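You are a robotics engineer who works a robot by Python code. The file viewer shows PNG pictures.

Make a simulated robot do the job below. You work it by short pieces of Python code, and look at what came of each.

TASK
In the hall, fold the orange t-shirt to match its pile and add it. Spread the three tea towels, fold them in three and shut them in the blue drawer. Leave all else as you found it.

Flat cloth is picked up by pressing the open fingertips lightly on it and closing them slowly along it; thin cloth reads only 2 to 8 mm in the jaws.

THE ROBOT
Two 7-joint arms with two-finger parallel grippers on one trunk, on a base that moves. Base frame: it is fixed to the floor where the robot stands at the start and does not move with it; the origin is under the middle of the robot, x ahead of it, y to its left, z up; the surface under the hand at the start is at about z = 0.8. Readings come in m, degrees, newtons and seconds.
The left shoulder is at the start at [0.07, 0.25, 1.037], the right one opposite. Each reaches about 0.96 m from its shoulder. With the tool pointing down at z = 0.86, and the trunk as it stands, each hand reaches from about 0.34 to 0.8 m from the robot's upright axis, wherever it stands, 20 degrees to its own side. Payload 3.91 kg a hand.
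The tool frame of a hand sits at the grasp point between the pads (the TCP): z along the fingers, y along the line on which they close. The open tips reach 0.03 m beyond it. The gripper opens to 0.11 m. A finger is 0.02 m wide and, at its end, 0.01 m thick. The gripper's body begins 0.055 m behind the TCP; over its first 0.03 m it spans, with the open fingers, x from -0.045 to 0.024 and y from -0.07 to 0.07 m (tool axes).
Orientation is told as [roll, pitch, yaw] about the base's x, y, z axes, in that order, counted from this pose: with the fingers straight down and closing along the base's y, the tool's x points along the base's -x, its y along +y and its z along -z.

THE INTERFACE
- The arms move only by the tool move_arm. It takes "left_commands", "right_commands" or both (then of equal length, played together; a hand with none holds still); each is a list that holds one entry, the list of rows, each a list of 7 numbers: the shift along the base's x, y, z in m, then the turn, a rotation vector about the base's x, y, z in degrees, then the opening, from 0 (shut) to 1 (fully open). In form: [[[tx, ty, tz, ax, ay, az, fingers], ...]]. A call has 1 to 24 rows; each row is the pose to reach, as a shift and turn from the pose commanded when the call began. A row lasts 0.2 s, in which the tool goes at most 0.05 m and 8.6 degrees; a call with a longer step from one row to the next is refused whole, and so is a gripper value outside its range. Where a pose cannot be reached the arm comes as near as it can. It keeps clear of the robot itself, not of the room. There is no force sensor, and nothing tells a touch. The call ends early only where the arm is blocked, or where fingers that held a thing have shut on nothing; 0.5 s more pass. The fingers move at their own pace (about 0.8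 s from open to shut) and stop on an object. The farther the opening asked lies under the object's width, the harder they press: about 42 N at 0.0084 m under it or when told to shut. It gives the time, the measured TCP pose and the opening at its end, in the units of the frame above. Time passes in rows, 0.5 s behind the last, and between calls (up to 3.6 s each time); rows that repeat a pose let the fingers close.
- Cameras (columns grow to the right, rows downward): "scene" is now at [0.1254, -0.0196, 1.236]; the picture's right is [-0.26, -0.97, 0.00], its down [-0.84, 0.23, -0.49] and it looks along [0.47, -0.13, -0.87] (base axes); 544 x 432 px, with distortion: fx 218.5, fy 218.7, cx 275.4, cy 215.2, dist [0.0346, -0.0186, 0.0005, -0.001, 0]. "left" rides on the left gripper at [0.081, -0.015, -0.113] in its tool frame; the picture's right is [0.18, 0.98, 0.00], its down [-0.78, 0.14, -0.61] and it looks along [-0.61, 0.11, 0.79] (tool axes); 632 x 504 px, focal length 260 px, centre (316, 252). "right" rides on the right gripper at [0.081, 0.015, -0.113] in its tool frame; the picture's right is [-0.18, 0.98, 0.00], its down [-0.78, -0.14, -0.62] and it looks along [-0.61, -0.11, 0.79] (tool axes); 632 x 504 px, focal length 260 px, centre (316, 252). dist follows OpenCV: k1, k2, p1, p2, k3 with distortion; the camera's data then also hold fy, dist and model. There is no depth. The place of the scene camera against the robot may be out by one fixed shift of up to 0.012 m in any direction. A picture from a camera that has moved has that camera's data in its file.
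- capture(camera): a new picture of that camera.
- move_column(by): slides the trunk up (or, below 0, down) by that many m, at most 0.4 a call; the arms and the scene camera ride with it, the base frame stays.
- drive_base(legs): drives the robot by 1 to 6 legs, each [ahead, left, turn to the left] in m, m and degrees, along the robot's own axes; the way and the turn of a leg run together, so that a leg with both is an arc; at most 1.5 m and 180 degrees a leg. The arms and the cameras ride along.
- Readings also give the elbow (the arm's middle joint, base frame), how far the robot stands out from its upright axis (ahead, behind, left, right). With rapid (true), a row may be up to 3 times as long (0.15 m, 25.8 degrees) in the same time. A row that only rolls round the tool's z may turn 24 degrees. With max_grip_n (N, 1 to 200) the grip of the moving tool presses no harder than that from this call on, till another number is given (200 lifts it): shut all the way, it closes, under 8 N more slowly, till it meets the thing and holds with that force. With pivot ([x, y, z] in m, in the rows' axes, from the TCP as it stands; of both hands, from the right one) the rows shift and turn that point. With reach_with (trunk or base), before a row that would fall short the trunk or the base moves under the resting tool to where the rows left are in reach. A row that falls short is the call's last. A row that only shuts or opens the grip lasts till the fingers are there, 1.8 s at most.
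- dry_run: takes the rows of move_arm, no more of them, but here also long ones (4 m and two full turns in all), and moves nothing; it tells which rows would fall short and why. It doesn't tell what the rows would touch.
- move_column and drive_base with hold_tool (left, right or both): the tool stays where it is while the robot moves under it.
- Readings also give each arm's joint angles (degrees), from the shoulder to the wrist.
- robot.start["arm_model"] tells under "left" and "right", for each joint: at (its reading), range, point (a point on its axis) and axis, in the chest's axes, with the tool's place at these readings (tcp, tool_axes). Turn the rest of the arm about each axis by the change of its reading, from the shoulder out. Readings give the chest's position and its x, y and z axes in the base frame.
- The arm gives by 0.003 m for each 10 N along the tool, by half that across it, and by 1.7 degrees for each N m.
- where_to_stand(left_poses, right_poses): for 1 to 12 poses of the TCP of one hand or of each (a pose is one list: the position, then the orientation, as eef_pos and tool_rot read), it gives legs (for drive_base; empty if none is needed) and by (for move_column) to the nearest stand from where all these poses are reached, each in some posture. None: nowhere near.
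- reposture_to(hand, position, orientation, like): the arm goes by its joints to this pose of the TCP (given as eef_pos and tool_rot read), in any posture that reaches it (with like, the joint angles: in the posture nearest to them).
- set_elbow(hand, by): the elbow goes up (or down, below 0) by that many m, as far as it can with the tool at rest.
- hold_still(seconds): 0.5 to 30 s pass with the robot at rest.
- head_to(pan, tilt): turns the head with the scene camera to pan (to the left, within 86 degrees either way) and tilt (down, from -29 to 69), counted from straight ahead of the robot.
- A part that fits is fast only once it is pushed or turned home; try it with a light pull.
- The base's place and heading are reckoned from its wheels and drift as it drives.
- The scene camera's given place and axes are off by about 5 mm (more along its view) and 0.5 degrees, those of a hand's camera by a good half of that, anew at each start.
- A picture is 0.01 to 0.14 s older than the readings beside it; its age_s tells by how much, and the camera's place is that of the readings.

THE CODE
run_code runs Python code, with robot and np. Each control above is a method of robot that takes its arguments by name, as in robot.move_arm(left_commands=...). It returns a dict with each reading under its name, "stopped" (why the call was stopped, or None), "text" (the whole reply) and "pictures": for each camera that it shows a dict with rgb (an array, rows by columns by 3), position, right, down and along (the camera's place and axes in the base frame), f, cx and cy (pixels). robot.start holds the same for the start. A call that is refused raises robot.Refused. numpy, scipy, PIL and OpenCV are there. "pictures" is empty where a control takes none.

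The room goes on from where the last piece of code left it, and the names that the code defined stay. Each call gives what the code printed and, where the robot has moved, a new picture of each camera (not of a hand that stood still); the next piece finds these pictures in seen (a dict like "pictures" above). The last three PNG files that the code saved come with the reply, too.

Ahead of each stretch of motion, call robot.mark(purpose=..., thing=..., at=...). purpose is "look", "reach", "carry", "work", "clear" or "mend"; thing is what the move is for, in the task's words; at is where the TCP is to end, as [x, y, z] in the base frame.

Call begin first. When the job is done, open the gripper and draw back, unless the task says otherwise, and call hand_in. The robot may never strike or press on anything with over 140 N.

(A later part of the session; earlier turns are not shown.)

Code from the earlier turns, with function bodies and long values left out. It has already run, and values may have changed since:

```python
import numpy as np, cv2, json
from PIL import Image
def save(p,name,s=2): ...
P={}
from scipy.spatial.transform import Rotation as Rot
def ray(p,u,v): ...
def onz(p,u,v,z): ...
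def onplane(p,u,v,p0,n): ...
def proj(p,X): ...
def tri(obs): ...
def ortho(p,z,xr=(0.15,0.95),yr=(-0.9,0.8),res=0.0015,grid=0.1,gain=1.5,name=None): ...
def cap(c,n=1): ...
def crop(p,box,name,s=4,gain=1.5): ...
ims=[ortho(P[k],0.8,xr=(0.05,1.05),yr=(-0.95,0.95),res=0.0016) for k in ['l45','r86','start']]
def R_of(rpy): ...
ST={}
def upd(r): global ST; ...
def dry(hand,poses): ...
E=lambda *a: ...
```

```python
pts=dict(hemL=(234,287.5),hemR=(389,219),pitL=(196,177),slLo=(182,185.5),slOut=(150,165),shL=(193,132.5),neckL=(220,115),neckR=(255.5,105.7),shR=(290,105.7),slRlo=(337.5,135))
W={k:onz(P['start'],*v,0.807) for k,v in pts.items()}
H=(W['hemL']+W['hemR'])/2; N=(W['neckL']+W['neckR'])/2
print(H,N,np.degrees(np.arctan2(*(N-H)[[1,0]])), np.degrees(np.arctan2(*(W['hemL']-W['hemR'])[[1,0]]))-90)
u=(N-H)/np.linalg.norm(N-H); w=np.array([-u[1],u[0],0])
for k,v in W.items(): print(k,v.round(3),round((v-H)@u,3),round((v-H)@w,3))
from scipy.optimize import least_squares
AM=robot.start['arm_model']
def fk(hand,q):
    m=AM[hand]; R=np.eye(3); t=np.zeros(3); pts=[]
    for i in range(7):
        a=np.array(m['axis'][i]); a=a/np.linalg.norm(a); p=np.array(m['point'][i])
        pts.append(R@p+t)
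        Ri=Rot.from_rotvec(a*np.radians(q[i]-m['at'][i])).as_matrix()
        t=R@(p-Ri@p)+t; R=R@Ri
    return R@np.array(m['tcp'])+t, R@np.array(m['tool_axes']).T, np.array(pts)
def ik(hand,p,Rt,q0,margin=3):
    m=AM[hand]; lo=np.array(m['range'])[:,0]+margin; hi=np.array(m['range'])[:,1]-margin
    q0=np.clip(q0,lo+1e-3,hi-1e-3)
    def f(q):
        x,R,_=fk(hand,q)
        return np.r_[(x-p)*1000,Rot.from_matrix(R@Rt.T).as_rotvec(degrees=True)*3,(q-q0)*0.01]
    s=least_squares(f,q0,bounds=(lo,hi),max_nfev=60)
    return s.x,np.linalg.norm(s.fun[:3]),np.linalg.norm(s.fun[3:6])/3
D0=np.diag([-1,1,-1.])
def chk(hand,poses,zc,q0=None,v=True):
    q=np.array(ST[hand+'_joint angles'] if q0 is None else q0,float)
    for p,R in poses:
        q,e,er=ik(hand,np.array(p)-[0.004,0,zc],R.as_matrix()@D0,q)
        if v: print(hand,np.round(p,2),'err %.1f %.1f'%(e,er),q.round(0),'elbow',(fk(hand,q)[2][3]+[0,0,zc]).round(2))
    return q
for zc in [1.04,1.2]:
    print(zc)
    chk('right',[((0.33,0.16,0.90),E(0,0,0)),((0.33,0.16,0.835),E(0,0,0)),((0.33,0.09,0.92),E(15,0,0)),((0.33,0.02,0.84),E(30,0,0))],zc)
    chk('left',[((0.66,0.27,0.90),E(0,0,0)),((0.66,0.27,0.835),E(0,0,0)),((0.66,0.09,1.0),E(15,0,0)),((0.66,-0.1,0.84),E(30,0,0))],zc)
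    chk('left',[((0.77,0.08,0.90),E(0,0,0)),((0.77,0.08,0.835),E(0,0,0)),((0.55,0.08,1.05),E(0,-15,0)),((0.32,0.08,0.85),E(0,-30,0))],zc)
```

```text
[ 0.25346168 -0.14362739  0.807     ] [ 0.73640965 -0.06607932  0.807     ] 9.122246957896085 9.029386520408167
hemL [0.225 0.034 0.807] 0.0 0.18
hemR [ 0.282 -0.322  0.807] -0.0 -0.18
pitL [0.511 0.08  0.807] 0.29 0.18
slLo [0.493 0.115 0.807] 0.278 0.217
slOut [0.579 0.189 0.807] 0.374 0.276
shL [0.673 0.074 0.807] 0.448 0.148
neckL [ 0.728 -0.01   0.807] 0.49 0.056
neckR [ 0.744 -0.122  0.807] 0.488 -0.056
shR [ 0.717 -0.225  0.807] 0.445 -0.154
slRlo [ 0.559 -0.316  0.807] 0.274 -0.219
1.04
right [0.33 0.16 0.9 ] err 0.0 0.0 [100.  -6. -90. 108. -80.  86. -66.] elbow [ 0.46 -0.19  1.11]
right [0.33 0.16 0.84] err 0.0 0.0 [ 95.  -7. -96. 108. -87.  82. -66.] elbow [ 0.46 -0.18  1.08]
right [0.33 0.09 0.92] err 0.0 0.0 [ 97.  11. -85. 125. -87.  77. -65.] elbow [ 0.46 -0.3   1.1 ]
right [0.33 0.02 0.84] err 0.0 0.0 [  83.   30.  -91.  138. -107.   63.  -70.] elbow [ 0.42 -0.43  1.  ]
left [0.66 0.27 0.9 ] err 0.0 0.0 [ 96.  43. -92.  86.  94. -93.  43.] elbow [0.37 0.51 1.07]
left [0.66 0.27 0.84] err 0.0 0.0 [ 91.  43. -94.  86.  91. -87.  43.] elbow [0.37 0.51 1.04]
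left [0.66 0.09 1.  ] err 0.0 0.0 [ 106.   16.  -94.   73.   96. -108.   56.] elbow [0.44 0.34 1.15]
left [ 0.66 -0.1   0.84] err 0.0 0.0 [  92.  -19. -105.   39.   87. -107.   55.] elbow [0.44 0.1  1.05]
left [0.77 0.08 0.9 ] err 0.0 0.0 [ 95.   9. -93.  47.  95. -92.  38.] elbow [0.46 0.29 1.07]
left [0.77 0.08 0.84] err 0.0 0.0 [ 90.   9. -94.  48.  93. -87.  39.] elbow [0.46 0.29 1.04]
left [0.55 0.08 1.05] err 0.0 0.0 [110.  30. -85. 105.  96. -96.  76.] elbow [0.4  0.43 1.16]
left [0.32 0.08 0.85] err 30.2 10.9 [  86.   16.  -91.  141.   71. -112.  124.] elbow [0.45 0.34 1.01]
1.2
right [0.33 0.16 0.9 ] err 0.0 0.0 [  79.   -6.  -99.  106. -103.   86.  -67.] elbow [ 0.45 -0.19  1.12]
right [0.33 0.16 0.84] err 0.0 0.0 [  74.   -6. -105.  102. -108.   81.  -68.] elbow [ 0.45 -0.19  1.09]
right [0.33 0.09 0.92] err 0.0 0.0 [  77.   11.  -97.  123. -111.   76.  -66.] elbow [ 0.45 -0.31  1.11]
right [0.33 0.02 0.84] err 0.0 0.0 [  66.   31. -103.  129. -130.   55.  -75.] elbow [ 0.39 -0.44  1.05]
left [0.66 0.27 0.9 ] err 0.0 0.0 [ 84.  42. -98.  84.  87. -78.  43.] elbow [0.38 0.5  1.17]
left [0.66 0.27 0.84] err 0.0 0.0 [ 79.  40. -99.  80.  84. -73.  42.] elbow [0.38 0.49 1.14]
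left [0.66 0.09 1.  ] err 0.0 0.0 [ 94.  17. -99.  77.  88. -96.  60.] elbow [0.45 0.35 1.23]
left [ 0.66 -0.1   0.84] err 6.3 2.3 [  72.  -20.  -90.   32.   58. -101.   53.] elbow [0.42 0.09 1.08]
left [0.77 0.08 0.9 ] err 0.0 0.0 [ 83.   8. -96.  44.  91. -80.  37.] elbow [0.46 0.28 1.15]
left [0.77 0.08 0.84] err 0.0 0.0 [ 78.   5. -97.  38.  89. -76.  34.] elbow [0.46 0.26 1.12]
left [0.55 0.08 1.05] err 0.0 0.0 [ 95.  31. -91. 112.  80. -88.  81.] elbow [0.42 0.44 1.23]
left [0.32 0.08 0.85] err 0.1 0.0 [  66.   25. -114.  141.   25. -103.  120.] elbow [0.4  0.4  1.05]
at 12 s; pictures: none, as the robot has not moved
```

```python
def leg_to(x,y,h):
    bx,by,bh=ST['robot x, y, heading']; th=np.radians(((h-bh)+180)%360-180); c,s=np.cos(np.radians(bh)),np.sin(np.radians(bh))
    d=np.array([c*(x-bx)+s*(y-by),-s*(x-bx)+c*(y-by)])
    V=np.eye(2) if abs(th)<1e-6 else np.array([[np.sin(th),-(1-np.cos(th))],[1-np.cos(th),np.sin(th)]])/th
    a=np.linalg.solve(V,d); return [float(a[0]),float(a[1]),float(np.degrees(th))]
tgt=H-0.32*u
robot.mark(purpose="reach",thing="orange t-shirt",at=[0.47,0.04,1.09])
upd(robot.move_column(by=0.14))
r=upd(robot.drive_base(legs=[leg_to(tgt[0],tgt[1],9.1)])); print(r['text'])
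upd(robot.head_to(pan=-15,tilt=45))
P['s2']=cap('scene',4); P['R2']=cap('right',2); P['L2']=cap('left',2)
crop(P['s2'],(0,0,544,432),'a.png',2.2)
```

```text
clock: 15.8
left_eef_pos: [0.4659, 0.0399, 1.0893]
left_tool_rot: [0.0, 0.5, 9.1]
left_opening: 0.11
left_joint angles: [100.9, 38.2, -88.3, 104.2, 100.7, -96.1, 66.6]
left_elbow: [0.2491, 0.3411, 1.2389]
right_eef_pos: [0.4008, -0.3936, 1.0879]
right_tool_rot: [0.4, -0.3, 9.1]
right_opening: 0.11
right_joint angles: [103.4, 63.2, -86.5, 129.7, -75.7, 97.4, -112.2]
right_elbow: [0.2939, -0.7459, 1.2241]
trunk travel left (down, up): [-0.612, 0.328]
robot x, y, heading: [-0.0619, -0.1966, 8.9]
stands out: [0.61, 0.29, 0.55, 0.67]
chest position: [-0.0565, -0.1981, 1.1765]
chest axes: [[0.9874, 0.1583, -0.0032], [-0.1583, 0.9874, 0.0015], [0.0034, -0.0009, 1.0]]
head pan, tilt: [-34.9, 42.0]
at 17 s; pictures: scene, right, left, a.png
```

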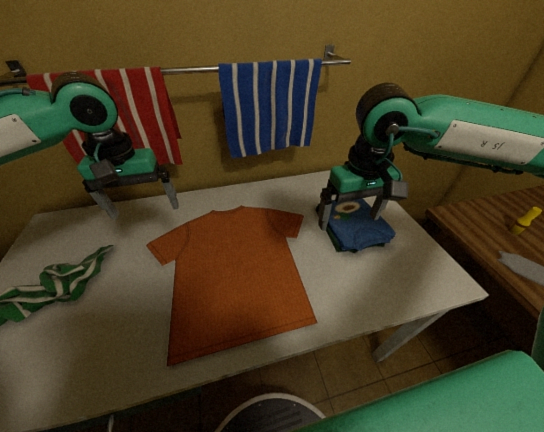

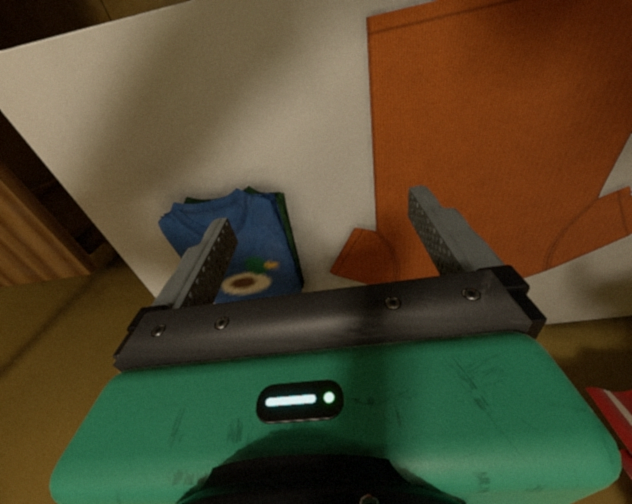

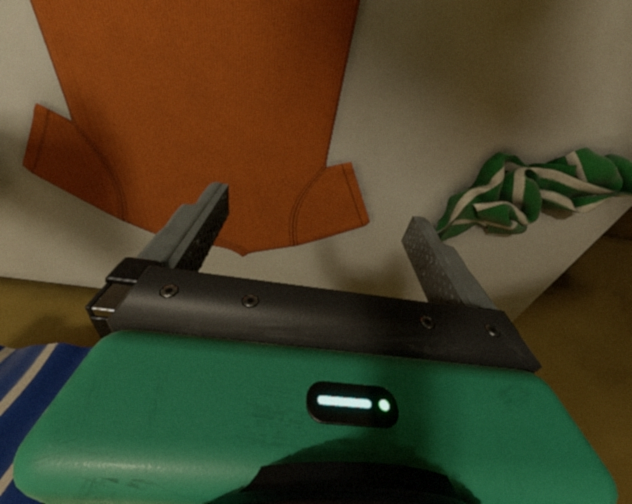

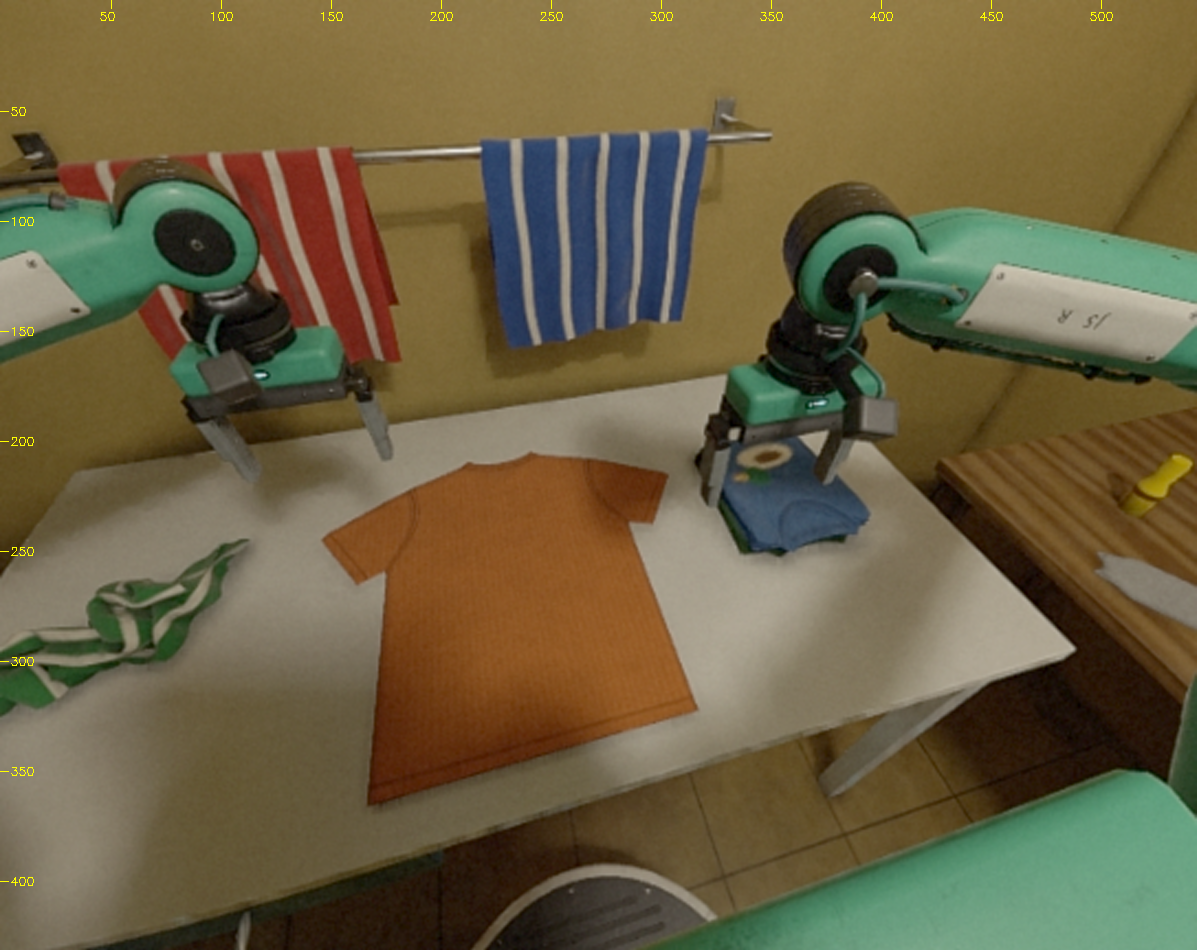

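```python
crop(P['s2'],(300,180,420,270),'b.png',9)
crop(P['R2'],(140,160,340,320),'c.png',5)
robot.mark(purpose="look",thing="blue drawer",at=ST['left_eef_pos'])
upd(robot.head_to(pan=20,tilt=52))
P['s3']=cap('scene',6)
crop(P['s3'],(0,0,544,432),'a.png',2.2,gain=2)
```

```text
at 18 s; pictures: scene, b.png, c.png, a.png
```

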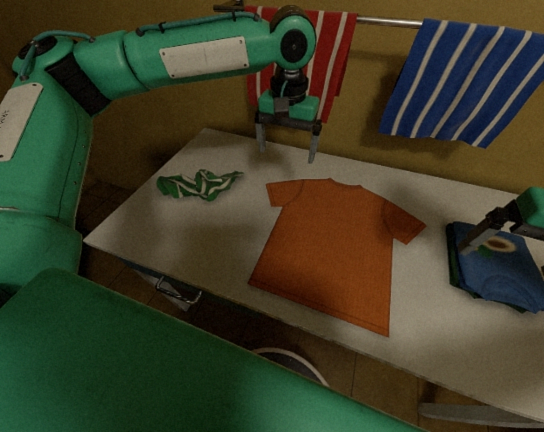

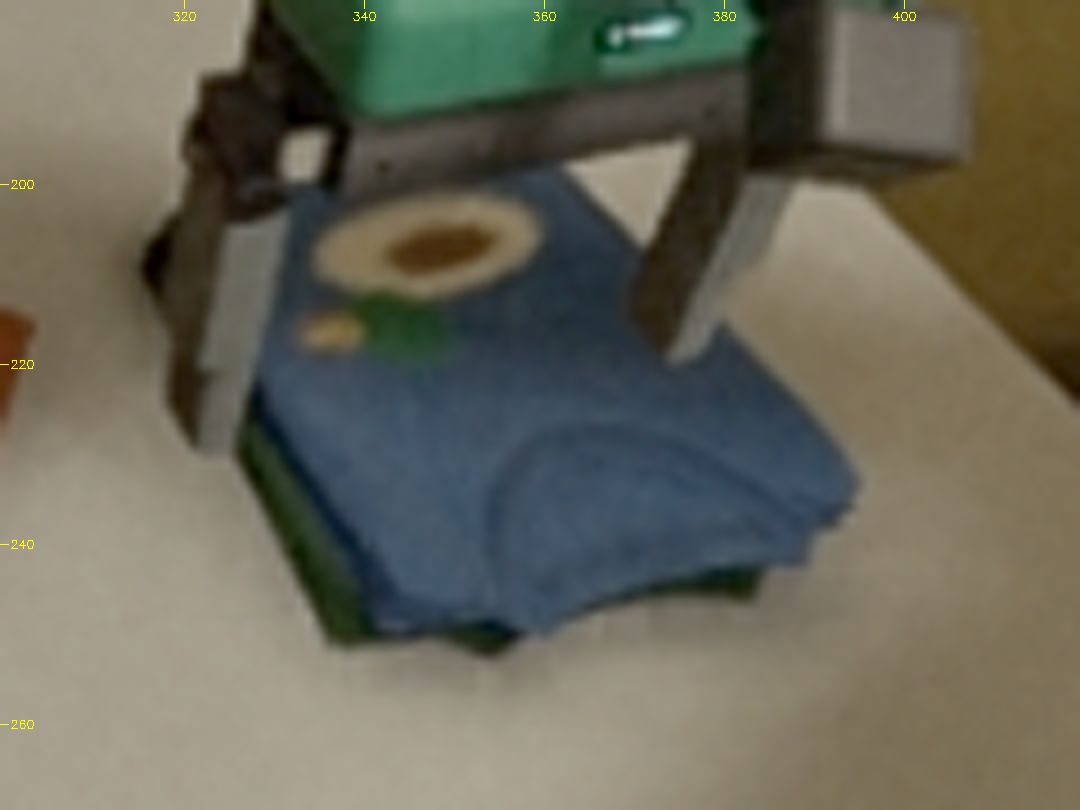

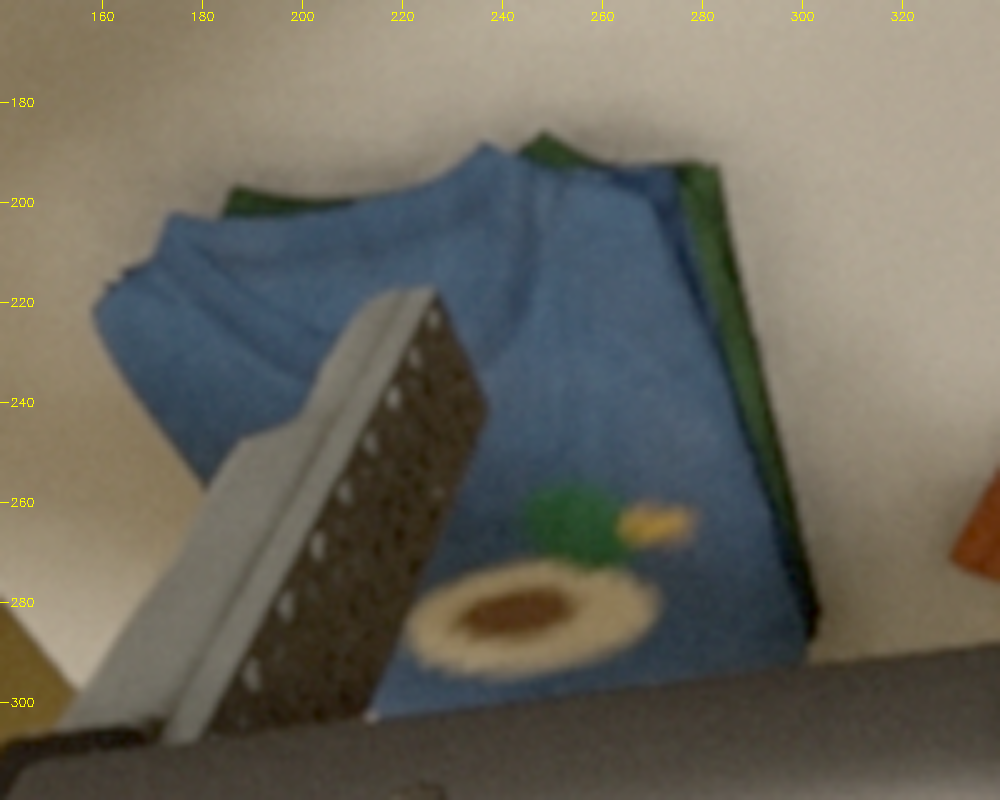

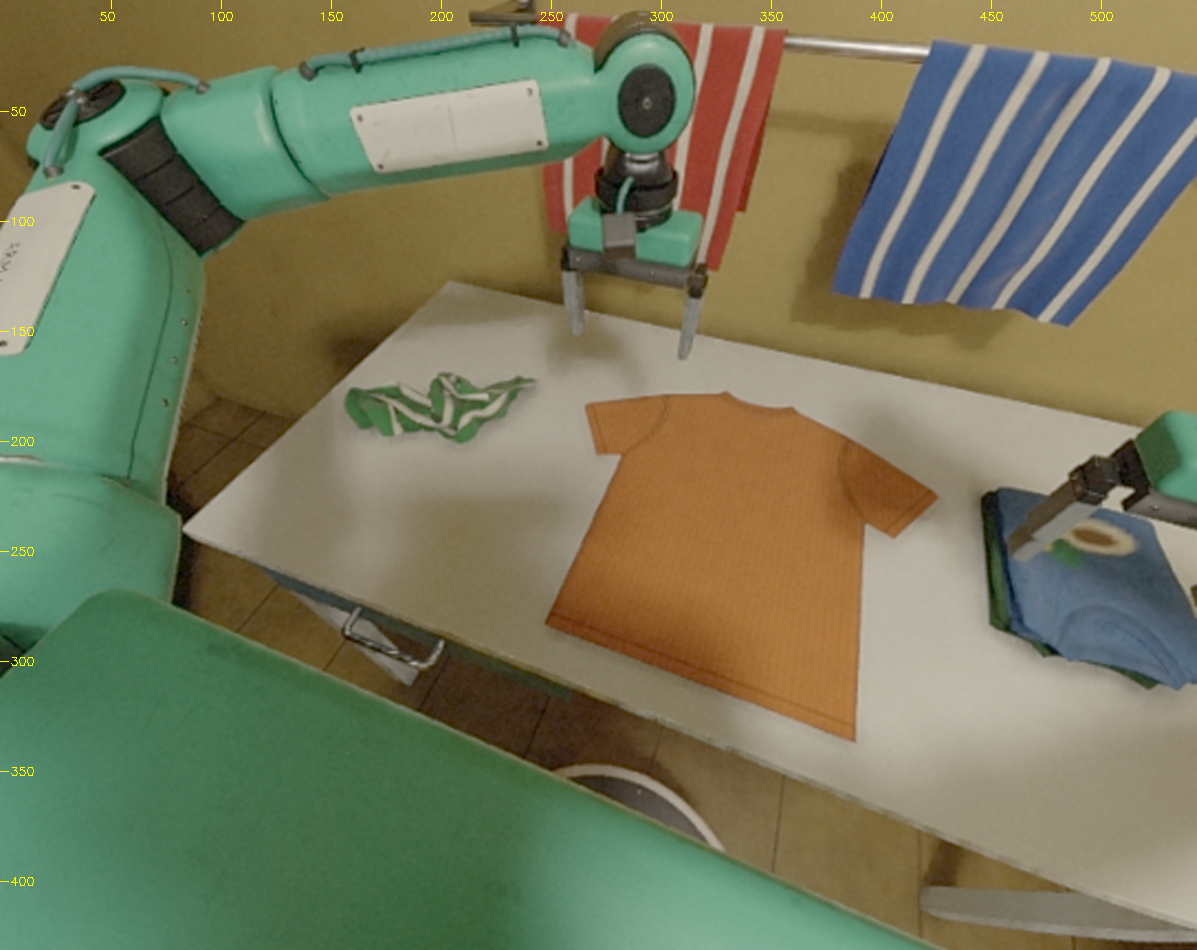

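```python
TH=9.0
TO=np.array([H[0],H[1],0.0])
RT=Rot.from_euler('z',TH,degrees=True)
def toT(X): return RT.inv().apply(np.asarray(X,float)-TO)
def toB(X): return RT.apply(np.asarray(X,float))+TO
def camT(p):
    q=dict(p); q['position']=toT(p['position'])
    for k in('right','down','along'): q[k]=RT.inv().apply(np.array(p[k],float))
    return q
for n,a,b in [('colL',(360,250),(237,188.5)),('colR',(389,242),(174,202.5)),('gNL',(336,251),(283,192.5)),('gcolL',(354,252),(248.5,186)),('gcolR',(383.5,246),(186.5,197)),('print',(348.5,207),(243,282)),('yel',(336.5,216.3),(270.5,264.3)),('bR',(395,233.5),(158.5,221))]:
    X,e=tri([(camT(P['s2']),*a),(camT(P['R2']),*b)]); print(n,X.round(3),np.round(e,4))
ims=[ortho(camT(P[k]),0.84,xr=(0.15,0.6),yr=(-0.65,-0.25),res=0.001,grid=0.05) for k in ['s2','s3','R2']]
Image.fromarray(np.hstack(ims)).save('a.png')
ims=[ortho(camT(P[k]),0.806,xr=(-0.1,0.7),yr=(-0.35,0.35),res=0.0015,grid=0.05) for k in ['s2','L2','R2']]
Image.fromarray(np.hstack(ims)).save('b.png')
crop(P['L2'],(0,0,420,280),'c.png',3)
```

```text
colL [ 0.188 -0.422  0.78 ] [0.0037 0.0037]
colR [ 0.204 -0.557  0.757] [0.0021 0.0021]
gNL [ 0.214 -0.348  0.766] [0.0043 0.0043]
gcolL [ 0.191 -0.403  0.77 ] [0.0034 0.0034]
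gcolR [ 0.204 -0.54   0.74 ] [0.0031 0.0031]
print [ 0.361 -0.462  0.822] [0.0065 0.0065]
yel [ 0.332 -0.398  0.815] [0.0061 0.0061]
bR [ 0.248 -0.625  0.734] [0.0011 0.0011]
at 18 s; pictures: a.png, b.png, c.png
```

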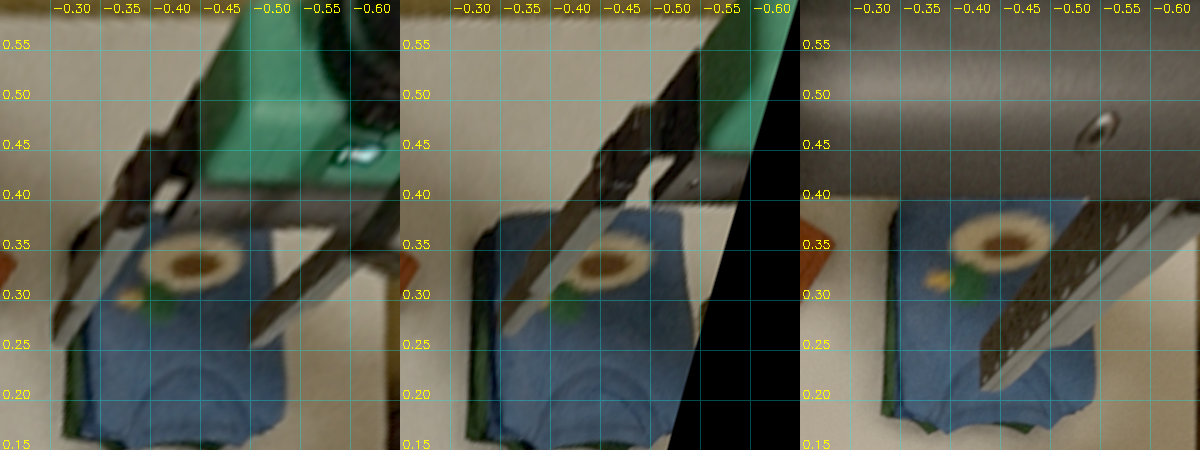

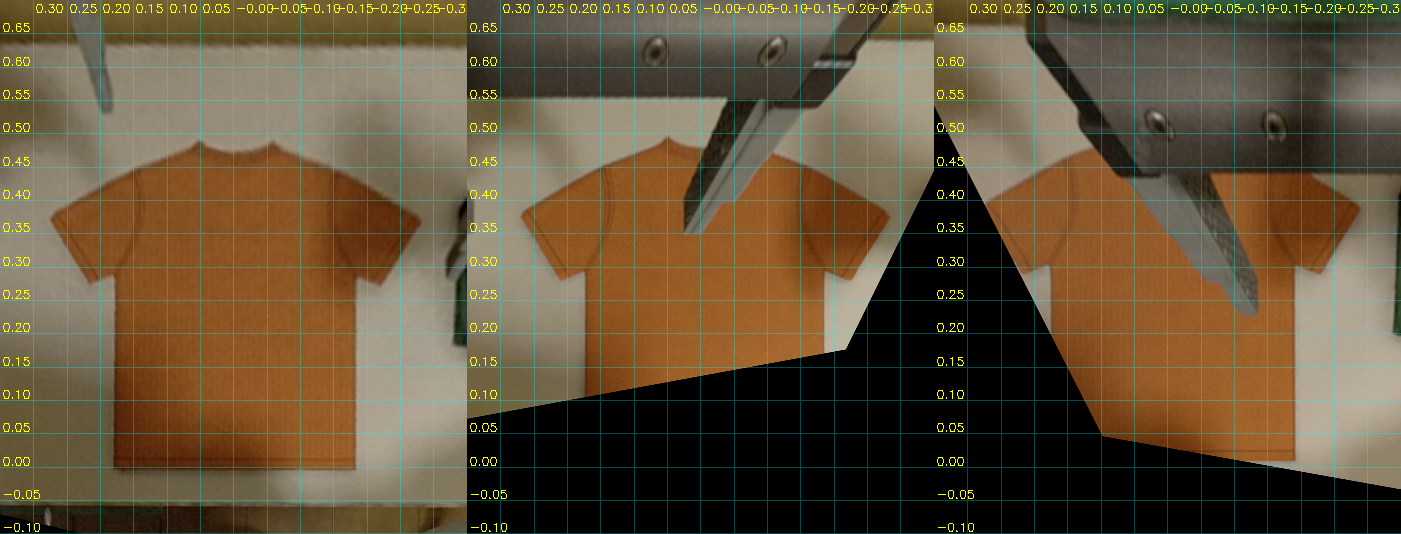

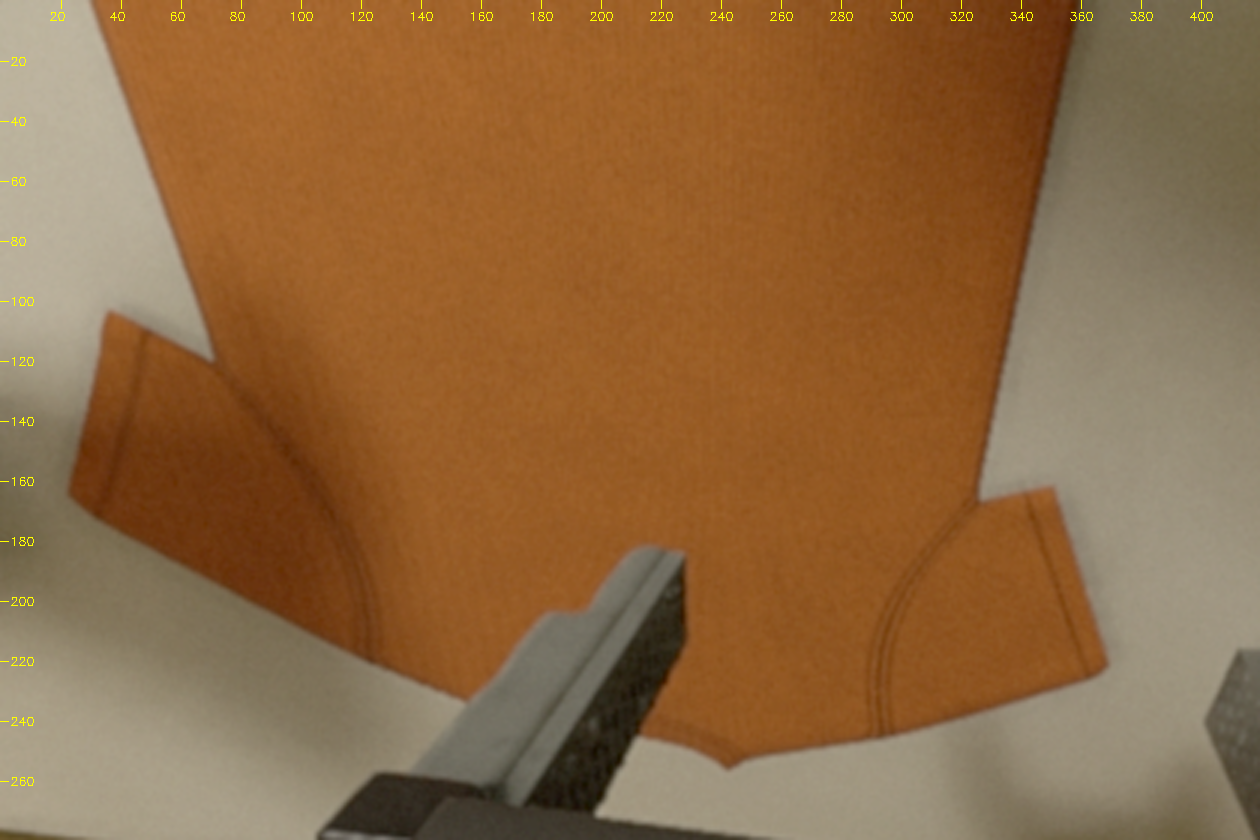

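```python
from scipy.ndimage import map_coordinates, gaussian_filter
poly0=np.array([(0,0.18),(0.29,0.18),(0.278,0.217),(0.374,0.276),(0.447,0.151),(0.487,0.056),(0.487,-0.056),(0.447,-0.151),(0.374,-0.276),(0.278,-0.217),(0.29,-0.18),(0,-0.18)])
edges=[(0,1),(1,2),(2,3),(3,4),(7,8),(8,9),(9,10),(10,11),(11,0)]
def edgepts(p):
    im=p['rgb'].astype(float); s=(im[...,0]-im[...,2])/(im.sum(-1)+10); s=gaussian_filter(s,0.6)
    lum=gaussian_filter(im[...,2],0.6)
    q=camT(p); out=[]
    for ei,(a,b) in enumerate(edges):
        A,B=poly0[a],poly0[b]; L=np.linalg.norm(B-A); t=(B-A)/L; n=np.array([-t[1],t[0]])
        for d in np.arange(0.018,L-0.017,0.01):
            c=A+t*d; ds=np.linspace(-0.025,0.025,101)
            uv=proj(q,np.c_[c+ds[:,None]*n,np.full(101,0.806)])
            if uv.min()<3 or uv[:,0].max()>im.shape[1]-3 or uv[:,1].max()>im.shape[0]-3: continue
            v=map_coordinates(s,[uv[:,1],uv[:,0]],order=1); l=map_coordinates(lum,[uv[:,1],uv[:,0]],order=1)
            if v[:10].min()>0.45 and v[-10:].max()<0.25 and v[-10:].min()>0.03 and l[-10:].min()>35:
                i=np.argmax(v<0.3); lo=l[max(i-14,0)]; hi=l[min(i+14,100)]
                j=np.argmax(l>(lo+hi)/2)
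                if abs(j-i)<8: out.append((ei,*uv[j]))
    return np.array(out)
views={'start':('s',0),'s1':('s',0),'l45':('s',0),'c25':('s',0),'r55':('s',0),'r86':('s',0),'L0':('l',0),'R0':('r',0),'s2':('s',1),'s3':('s',1),'L2':('l',1),'R2':('r',1)}
EP={k:edgepts(P[k]) for k in views}; print({k:len(v) for k,v in EP.items()})
def corr(p,c):
    q=dict(p); M=np.array([p['right'],p['down'],p['along']],float).T
    q['position']=np.array(p['position'])+M@c[:3]
    M2=M@Rot.from_rotvec(c[3:6],degrees=True).as_matrix()
    q['right'],q['down'],q['along']=M2.T
    return q
def rays(p,uv):
    if p.get('dist') is not None:
        K=np.array([[p['f'],0,p['cx']],[0,p.get('fy',p['f']),p['cy']],[0,0,1]]); xy=cv2.undistortPoints(uv.reshape(-1,1,2).astype(float),K,np.array(p['dist']))[:,0]
    else: xy=(uv-[p['cx'],p['cy']])/p['f']
    return np.array(p['along'])+xy[:,:1]*np.array(p['right'])+xy[:,1:]*np.array(p['down'])
def res(x,show=False):
    C={'s':x[0:6],'l':x[6:12],'r':x[12:18]}; sh=x[18:21]; od=x[21:24]; z=x[24]; pl=poly0+x[25:49].reshape(-1,2)
    out=[]
    for k,(c,st) in views.items():
        if len(EP[k])==0: continue
        q=corr(camT(P[k]),C[c]); o=q['position']+(sh if c=='s' else 0); d=rays(q,EP[k][:,1:])
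        X=(o+d*((z-o[2])/d[:,2])[:,None])[:,:2]
        if st: 
            a=np.radians(od[2]); X=X@np.array([[np.cos(a),np.sin(a)],[-np.sin(a),np.cos(a)]])+od[:2]
        e=np.array(edges)[EP[k][:,0].astype(int)]; A=pl[e[:,0]];B=pl[e[:,1]]; t=(B-A)/np.linalg.norm(B-A,axis=1)[:,None]
        r_=((X-A)*np.c_[-t[:,1],t[:,0]]).sum(1); out.append(r_/0.002)
        if show: print(k,round(r_.mean()*1000,1),round(r_.std()*1000,1))
    pri=np.r_[x[0:3]/0.005,x[3:6]/0.5,x[6:9]/0.004,x[9:12]/0.5,x[12:15]/0.004,x[15:18]/0.5,sh/0.005,od[:2]/0.005,od[2]/0.5,(z-0.803)/0.02,x[25:49]/0.01]
    return np.r_[np.concatenate(out),pri]
x0=np.zeros(49); x0[24]=0.805
s=least_squares(res,x0,loss='soft_l1',x_scale='jac'); X_=s.x; res(X_,True)
np.set_printoptions(precision=4,suppress=True,linewidth=150)
print(X_[:6],X_[6:12],X_[12:18],X_[18:21],X_[21:24],X_[24],sep='\n'); print((poly0+X_[25:].reshape(-1,2)).round(3).tolist())
```

```text
{'start': 100, 's1': 100, 'l45': 34, 'c25': 60, 'r55': 44, 'r86': 32, 'L0': 23, 'R0': 29, 's2': 105, 's3': 106, 'L2': 66, 'R2': 48}
start -0.1 0.3
s1 -0.1 0.4
l45 -0.1 0.3
c25 0.2 1.2
r55 0.0 0.4
r86 0.0 0.5
L0 0.3 0.5
R0 0.1 0.6
s2 0.1 0.5
s3 0.1 0.4
L2 -0.1 0.5
R2 -0.0 0.3
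[ 0.0057  0.0004  0.0027  0.6674 -0.2797 -0.2632]
[-0.0008 -0.0004 -0.0054 -0.3286  0.4467 -0.2451]
[ 0.0014 -0.0037 -0.      0.4064 -0.0605 -0.1565]
[-0.0013  0.0005 -0.0011]
[0.0008 0.002  0.0432]
0.8034031767661715
[[0.001, 0.177], [0.294, 0.178], [0.282, 0.217], [0.384, 0.281], [0.457, 0.156], [0.487, 0.056], [0.487, -0.056], [0.462, -0.156], [0.386, -0.289], [0.281, -0.224], [0.298, -0.187], [0.003, -0.188]]
at 18 s; pictures: none, as the robot has not moved
```

```python
CAL={'scene':X_[0:6].copy(),'left':X_[6:12].copy(),'right':X_[12:18].copy()}; SH=X_[18:21].copy()
def cc(p,cam=None):
    if cam is None: cam=p.get('cam') or 'scene'
    q=corr(camT(p),CAL[cam])
    if cam=='scene': q['position']=q['position']+SH
    return q
def capT(c,n=3): return cc(cap(c,n),c)
Q={k:cc(P[k],{'L':'left','R':'right'}.get(k[0],'scene')) for k in P}
for n,a,b in [('colL',(360,250),(237,188.5)),('colR',(389,242),(174,202.5)),('gNL',(336,251),(283,192.5)),('gcolL',(354,252),(248.5,186)),('gcolR',(383.5,246),(186.5,197)),('print',(348.5,207),(243,282)),('yel',(336.5,216.3),(270.5,264.3)),('bR',(395,233.5),(158.5,221))]:
    X,e=tri([(Q['s2'],*a),(Q['R2'],*b)]); print(n,X.round(3),np.round(e,4))
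print(tri([(Q['r86'],64,294),(Q['s2'],348.5,207),(Q['R2'],243,282)]))
ims=[ortho(Q[k],0.835,xr=(0.12,0.47),yr=(-0.6,-0.3),res=0.001,grid=0.05) for k in ['s2','s3','R2','r86']]
Image.fromarray(np.hstack(ims)).save('a.png')
# rail
crop(P['s2'],(190,30,370,170),'b.png',6); crop(P['c25'],(290,100,470,240),'c.png',6)
```

```text
colL [ 0.164 -0.397  0.83 ] [0.0004 0.0004]
colR [ 0.166 -0.499  0.836] [0.0011 0.0011]
gNL [ 0.195 -0.335  0.804] [0.0004 0.0004]
gcolL [ 0.169 -0.382  0.818] [0.0002 0.0002]
gcolR [ 0.169 -0.488  0.816] [0.0013 0.0013]
print [ 0.34  -0.447  0.846] [0.0009 0.0009]
yel [ 0.31  -0.385  0.842] [0.0007 0.0007]
bR [ 0.192 -0.539  0.837] [0.001 0.001]
(array([ 0.3518, -0.4539,  0.8344]), [0.001948375472435617, 0.0016008949427179686, 0.001755922365771374])
at 18 s; pictures: a.png, b.png, c.png
```

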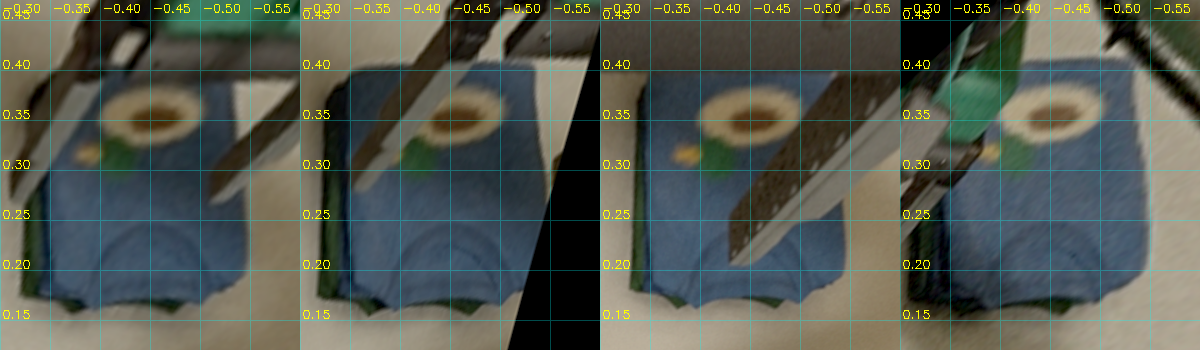

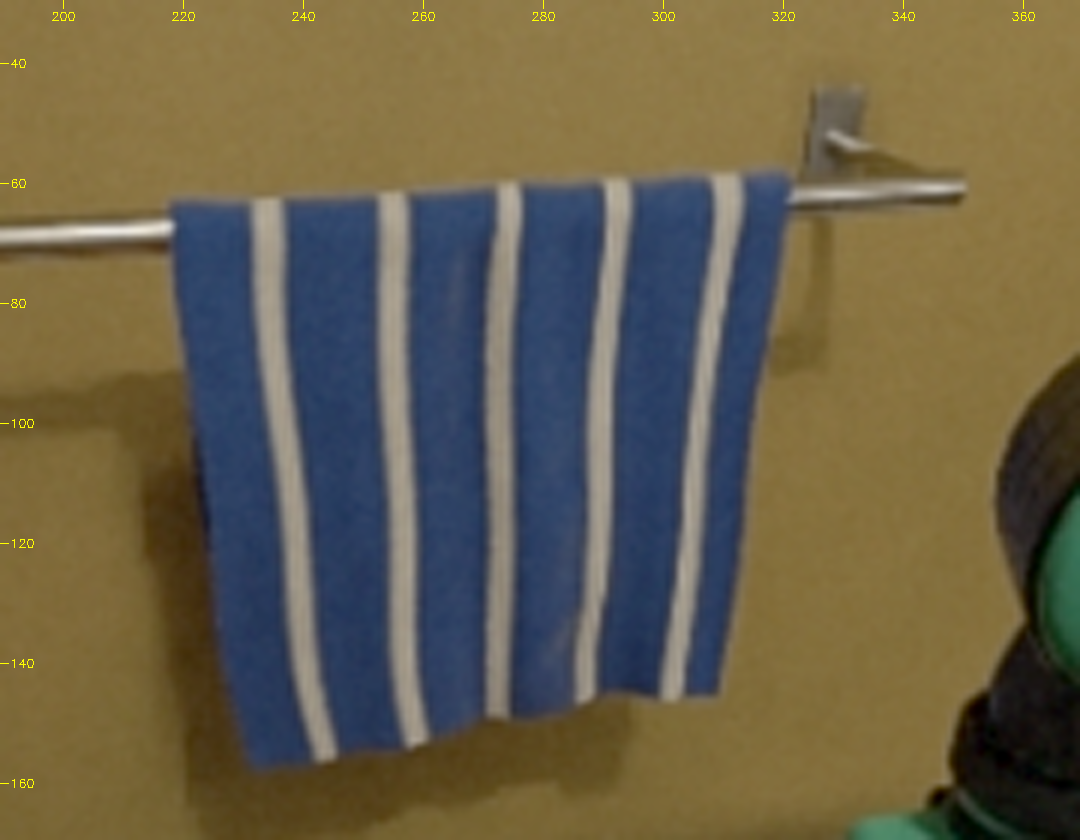

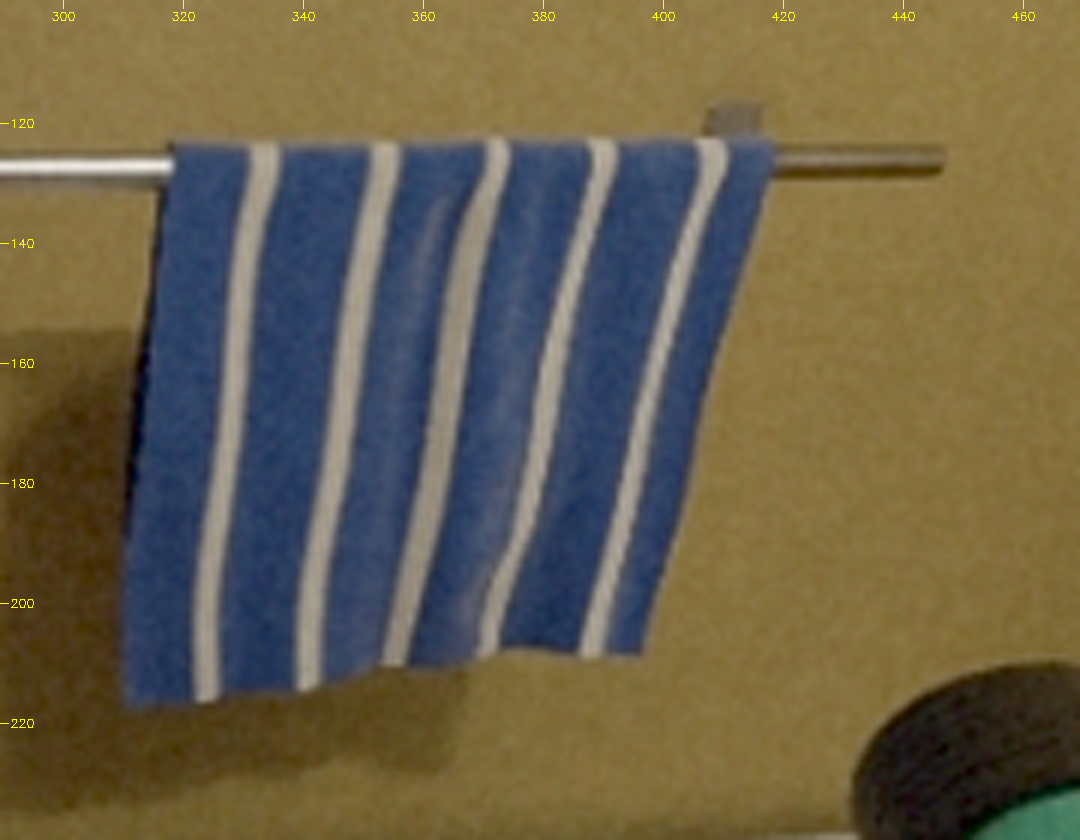

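```python
for n,a,b in [('railR',(350.3,61),(447,126)),('bTL',(218,63),(318,123)),('bTR',(321,58.5),(418.5,123)),('bBL',(231,157.5),(310,217)),('bBR',(309.5,145),(396.5,208.5)),('brk',(329,44),(412,116.5))]:
    X,e=tri([(Q['s2'],*a),(Q['c25'],*b)]); print(n,X.round(3),np.round(e,4))
from scipy.spatial.transform import Slerp
from scipy.interpolate import PchipInterpolator
CMD={}
def sync(h=None):
    for k in ([h] if h else ['left','right']):
        CMD[k]=[toT(ST[k+'_eef_pos']),RT.inv()*Rot.from_euler('xyz',ST[k+'_tool_rot'],degrees=True),CMD[k][2] if k in CMD else ST[k+'_opening']/0.11]
sync()
def meas(h): return toT(ST[h+'_eef_pos']),(RT.inv()*Rot.from_euler('xyz',ST[h+'_tool_rot'],degrees=True))
def show():
    for h in('left','right'):
        p,R=meas(h); print(h,'T pos',p.round(4),'rpy',R.as_euler('xyz',degrees=True).round(1),'open',ST[h+'_opening'],'| cmd-meas mm',((CMD[h][0]-p)*1000).round(1),'q',ST[h+'_joint angles'])
    print('clock',ST['clock'],'stopped',ST['stopped'])
def zax(R): return R.apply([0,0,-1.])
def tcp_of_tip(tip,R): return np.asarray(tip,float)-0.03*zax(R)
def path(h,keys,start=None):
    """keys: (n_rows,pos,Rot,open) -> smooth list of poses"""
    p0,R0,g0=start or CMD[h]
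    ts=np.r_[0,np.cumsum([k[0] for k in keys])]
    Ps=np.array([p0]+[np.asarray(k[1],float) for k in keys]); Rs=Rot.concatenate([R0]+[k[2] for k in keys]); gs=[g0]+[k[3] for k in keys]
    t=np.arange(1,ts[-1]+1)
    pp=PchipInterpolator(ts,Ps)(t); rr=Slerp(ts,Rs)(t); gg=np.interp(t,ts,gs)
    return [(pp[i],rr[i],float(gg[i])) for i in range(len(t))]
def rows_of(h,poses):
    p0,R0,_=CMD[h]
    return [[float(x) for x in np.r_[RT.apply(p-p0),RT.apply((R*R0.inv()).as_rotvec(degrees=True)),g]] for p,R,g in poses]
def steps(h,poses):
    ps=[CMD[h]]+list(poses)
    return max(np.linalg.norm(a[0]-b[0]) for a,b in zip(ps,ps[1:])),max(np.degrees((a[1]*b[1].inv()).magnitude()) for a,b in zip(ps,ps[1:]))
def play(left=None,right=None,dry=False,**kw):
    L={h:list(v) for h,v in(('left',left),('right',right)) if v is not None}
    n=max(len(v) for v in L.values())
    for h in L: L[h]+= [L[h][-1]]*(n-len(L[h]))
    if dry:
        for h in L: print(h,n,'rows, max step',np.round(steps(h,L[h]),3))
        idx=np.unique(np.linspace(0,n-1,min(n,24)).round().astype(int))
        r=robot.dry_run(**{h+'_commands':[rows_of(h,[L[h][i] for i in idx])] for h in L}); print(r['text']); return r
    if not kw.get('rapid'):
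        for h in L:
            s=steps(h,L[h]); assert s[0]<=0.05 and s[1]<=8.6,(h,s)
    nc=int(np.ceil(n/24)); b=np.linspace(0,n,nc+1).round().astype(int)
    for i,j in zip(b,b[1:]):
        r=upd(robot.move_arm(**{h+'_commands':[rows_of(h,L[h][i:j])] for h in L},**kw))
        for h in L: CMD[h]=list(L[h][j-1])
        if r['stopped'] or 'short' in r['text']:
            print('!!',r['text']); 
            for h in L: sync(h)
            return r
    return r
def mark(p,thing,atT): robot.mark(purpose=p,thing=thing,at=[float(x) for x in toB(atT)])
def chestT():
    c=toT(ST['chest position']); A=RT.inv().as_matrix()@np.array(ST['chest axes']).T; return c,A
def chkT(h,poses,q0=None,chest=None,every=3):
    c,A=chest or chestT(); q=np.array(ST[h+'_joint angles'] if q0 is None else q0,float)
    for i,(p,R,*_) in enumerate(poses):
        q,e,er=ik(h,A.T@(np.asarray(p)-c),A.T@R.as_matrix()@D0,q)
        if i%every==0 or i==len(poses)-1 or e>1 or er>1: print(h,i,np.round(p,2),'err %.1f %.1f'%(e,er),q.round(0),'elb',(A@fk(h,q)[2][3]+c).round(2))
    return q
show(); print(chestT())
```

```text
railR [ 0.545 -0.451  1.261] [0.001 0.001]
bTL [ 0.549 -0.061  1.272] [0.0009 0.0009]
bTR [ 0.543 -0.355  1.27 ] [0. 0.]
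bBL [ 0.54  -0.055  0.997] [0.0004 0.0004]
bBR [ 0.533 -0.346  1.011] [0.0005 0.0005]
brk [ 0.683 -0.44   1.286] [0.0009 0.0009]
left T pos [0.2391 0.1493 1.089 ] rpy [-0.1  0.5  0.1] open 0.11 | cmd-meas mm [0. 0. 0.] q [100.8, 38.2, -88.3, 104.1, 100.7, -96.1, 66.6]
right T pos [ 0.1069 -0.2684  1.0879] rpy [ 0.3 -0.3  0.1] open 0.11 | cmd-meas mm [0. 0. 0.] q [103.4, 63.1, -86.5, 129.7, -75.7, 97.4, -112.2]
clock 18.5 stopped None
(array([-0.3142, -0.0041,  1.1763]), array([[ 1.    , -0.0022,  0.0037],
       [ 0.0022,  1.    , -0.0005],
       [-0.0036,  0.0005,  1.    ]]))
at 18 s; pictures: none, as the robot has not moved
```

```python
ZT=0.801
G=0.035/0.11
I=E(0,0,0)
Lp=path('left',[(6,(0.36,0.243,0.96),I,0.5),(5,(0.378,0.2495,ZT+0.03+0.02),I,G)])
Rp=path('right',[(9,(0.03,0.09,0.94),I,0.5),(5,(0.017,0.1535,ZT+0.03+0.02),I,G)])
Rp=path('right',[(11,(0.03,0.11,0.92),I,0.45),(4,(0.017,0.1535,ZT+0.03+0.02),I,G)])
ql=chkT('left',Lp); qr=chkT('right',Rp)
Re=E(32,0,0)
chkT('left',[(tcp_of_tip((0.378,-0.05,ZT+0.015),Re),Re)],ql); chkT('right',[(tcp_of_tip((0.017,0.046,ZT+0.015),Re),Re)],qr)
play(Lp,Rp,dry=True)
```

```text
left 0 [0.27 0.17 1.07] err 0.0 0.0 [ 99.  39. -90.  99.  98. -95.  61.] elb [0.07 0.48 1.23]
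left 3 [0.34 0.23 1.  ] err 0.0 0.0 [ 93.  39. -93.  87.  93. -90.  47.] elb [0.07 0.49 1.19]
left 6 [0.37 0.25 0.94] err 0.0 0.0 [ 88.  38. -95.  80.  90. -84.  42.] elb [0.08 0.48 1.17]
left 9 [0.38 0.25 0.87] err 0.0 0.0 [ 83.  36. -96.  75.  87. -79.  40.] elb [0.08 0.46 1.14]
left 10 [0.38 0.25 0.85] err 0.0 0.0 [ 82.  35. -97.  74.  87. -77.  39.] elb [0.09 0.46 1.13]
right 0 [ 0.1  -0.22  1.07] err 0.0 0.0 [ 102.   56.  -88.  131.  -77.   95. -104.] elb [-0.01 -0.57  1.23]
right 3 [ 0.07 -0.09  1.03] err 0.0 0.0 [ 98.  33. -91. 130. -82.  88. -83.] elb [ 0.09 -0.46  1.23]
right 6 [0.05 0.02 0.98] err 0.0 0.0 [ 94.  15. -94. 123. -88.  85. -72.] elb [ 0.14 -0.34  1.21]
right 9 [0.03 0.09 0.94] err 0.0 0.0 [ 90.   3. -98. 115. -93.  83. -68.] elb [ 0.15 -0.25  1.17]
right 12 [0.02 0.14 0.89] err 0.0 0.0 [  86.   -4. -102.  108.  -98.   80.  -67.] elb [ 0.15 -0.2   1.14]
right 14 [0.02 0.15 0.85] err 0.0 0.0 [  83.   -7. -105.  104. -101.   78.  -66.] elb [ 0.14 -0.19  1.12]
left 0 [ 0.38 -0.07  0.84] err 5.0 1.8 [  75.  -20.  -90.   26.   57. -101.   46.] elb [0.11 0.09 1.08]
right 0 [0.02 0.03 0.84] err 0.0 0.0 [  72.   29. -105.  130. -128.   52.  -71.] elb [ 0.09 -0.43  1.06]
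left 15 rows, max step [0.042 0.087]
right 15 rows, max step [0.053 0.04 ]
every row is in reach
at 18 s; pictures: scene
```

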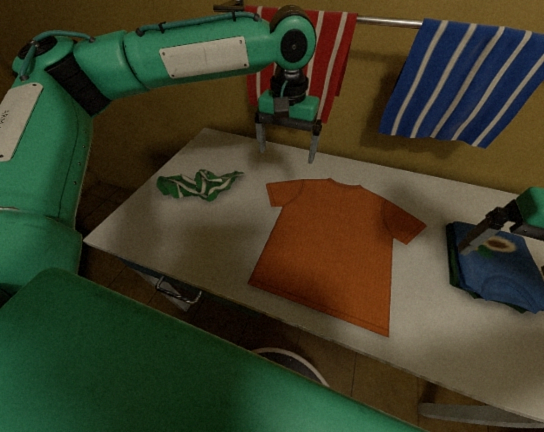

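```python
def path(h,keys,start=None):
    p0,R0,g0=start or CMD[h]
    ts=np.r_[0,np.cumsum([k[0] for k in keys])]
    Ps=np.array([p0]+[np.asarray(k[1],float) for k in keys]); Rs=Rot.concatenate([R0]+[k[2] for k in keys]); gs=[g0]+[k[3] for k in keys]
    t=np.arange(1,ts[-1]+1)
    from scipy.interpolate import CubicHermiteSpline
    d=PchipInterpolator(ts,Ps).derivative()(ts); d[0]=0.4*(Ps[1]-Ps[0])/ts[1]; d[-1]=0.3*(Ps[-1]-Ps[-2])/(ts[-1]-ts[-2])
    pp=CubicHermiteSpline(ts,Ps,d)(t); rr=Slerp(ts,Rs)(t); gg=np.interp(t,ts,gs)
    return [(pp[i],rr[i],float(gg[i])) for i in range(len(t))]
Lp=path('left',[(9,(0.36,0.243,0.95),I,0.5),(6,(0.378,0.2495,ZT+0.03+0.02),I,G)])
Rp=path('right',[(12,(0.03,0.11,0.92),I,0.45),(4,(0.017,0.1535,ZT+0.03+0.02),I,G)])
print(steps('left',Lp),steps('right',Rp))
mark('reach','orange t-shirt: left sleeve and left hem corner',(0.378,0.2495,ZT+0.03))
play(Lp,Rp); show()
upd(robot.head_to(pan=0,tilt=52))
Q['L3']=capT('left'); Q['R3']=capT('right'); Q['s4']=capT('scene')
def overlay(q,pts,name,s=2,gain=1.4):
    im=np.clip(255*(q['rgb']/255.)**(1/gain),0,255).astype(np.uint8); im=cv2.resize(im,None,fx=s,fy=s,interpolation=cv2.INTER_CUBIC)
    for uv in proj(q,np.array(pts,float)):
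        cv2.drawMarker(im,(int((uv[0]+.5)*s),int((uv[1]+.5)*s)),(0,255,255),cv2.MARKER_CROSS,10,1)
    if name: Image.fromarray(im).save(name)
    return im
def tips(h,z=None):
    p,R=meas(h); g=ST[h+'_opening']; out=[]
    for sy in(-1,1):
        for sx in(-1,1):
            X=p+R.apply([sx*0.01,sy*g/2,-0.03]); 
            out.append(X)
            if z is not None: out.append([X[0],X[1],z])
    return out
pl=np.c_[poly0+X_[25:].reshape(-1,2)-X_[21:23],np.full(12,0.803)]
overlay(Q['L3'],tips('left',0.803)+list(pl),'a.png',1.6); overlay(Q['R3'],tips('right',0.803)+list(pl),'b.png',1.6)
```

```text
(np.float64(0.02857471451366544), np.float64(0.057744342569350626)) (np.float64(0.04405913734252811), np.float64(0.03633914597266722))
left T pos [0.3768 0.2501 0.8518] rpy [-0.1 -0.1 -0.1] open 0.035 | cmd-meas mm [ 1.2 -0.6 -0.8] q [82.0, 35.9, -96.5, 75.2, 86.3, -77.2, 40.0]
right T pos [0.0159 0.153  0.8525] rpy [-0.1 -0.2  0.1] open 0.035 | cmd-meas mm [ 1.1  0.5 -1.5] q [83.0, -6.9, -105.0, 105.5, -101.1, 78.6, -65.5]
clock 22.7 stopped None
at 24 s; pictures: scene, right, left, a.png, b.png
```

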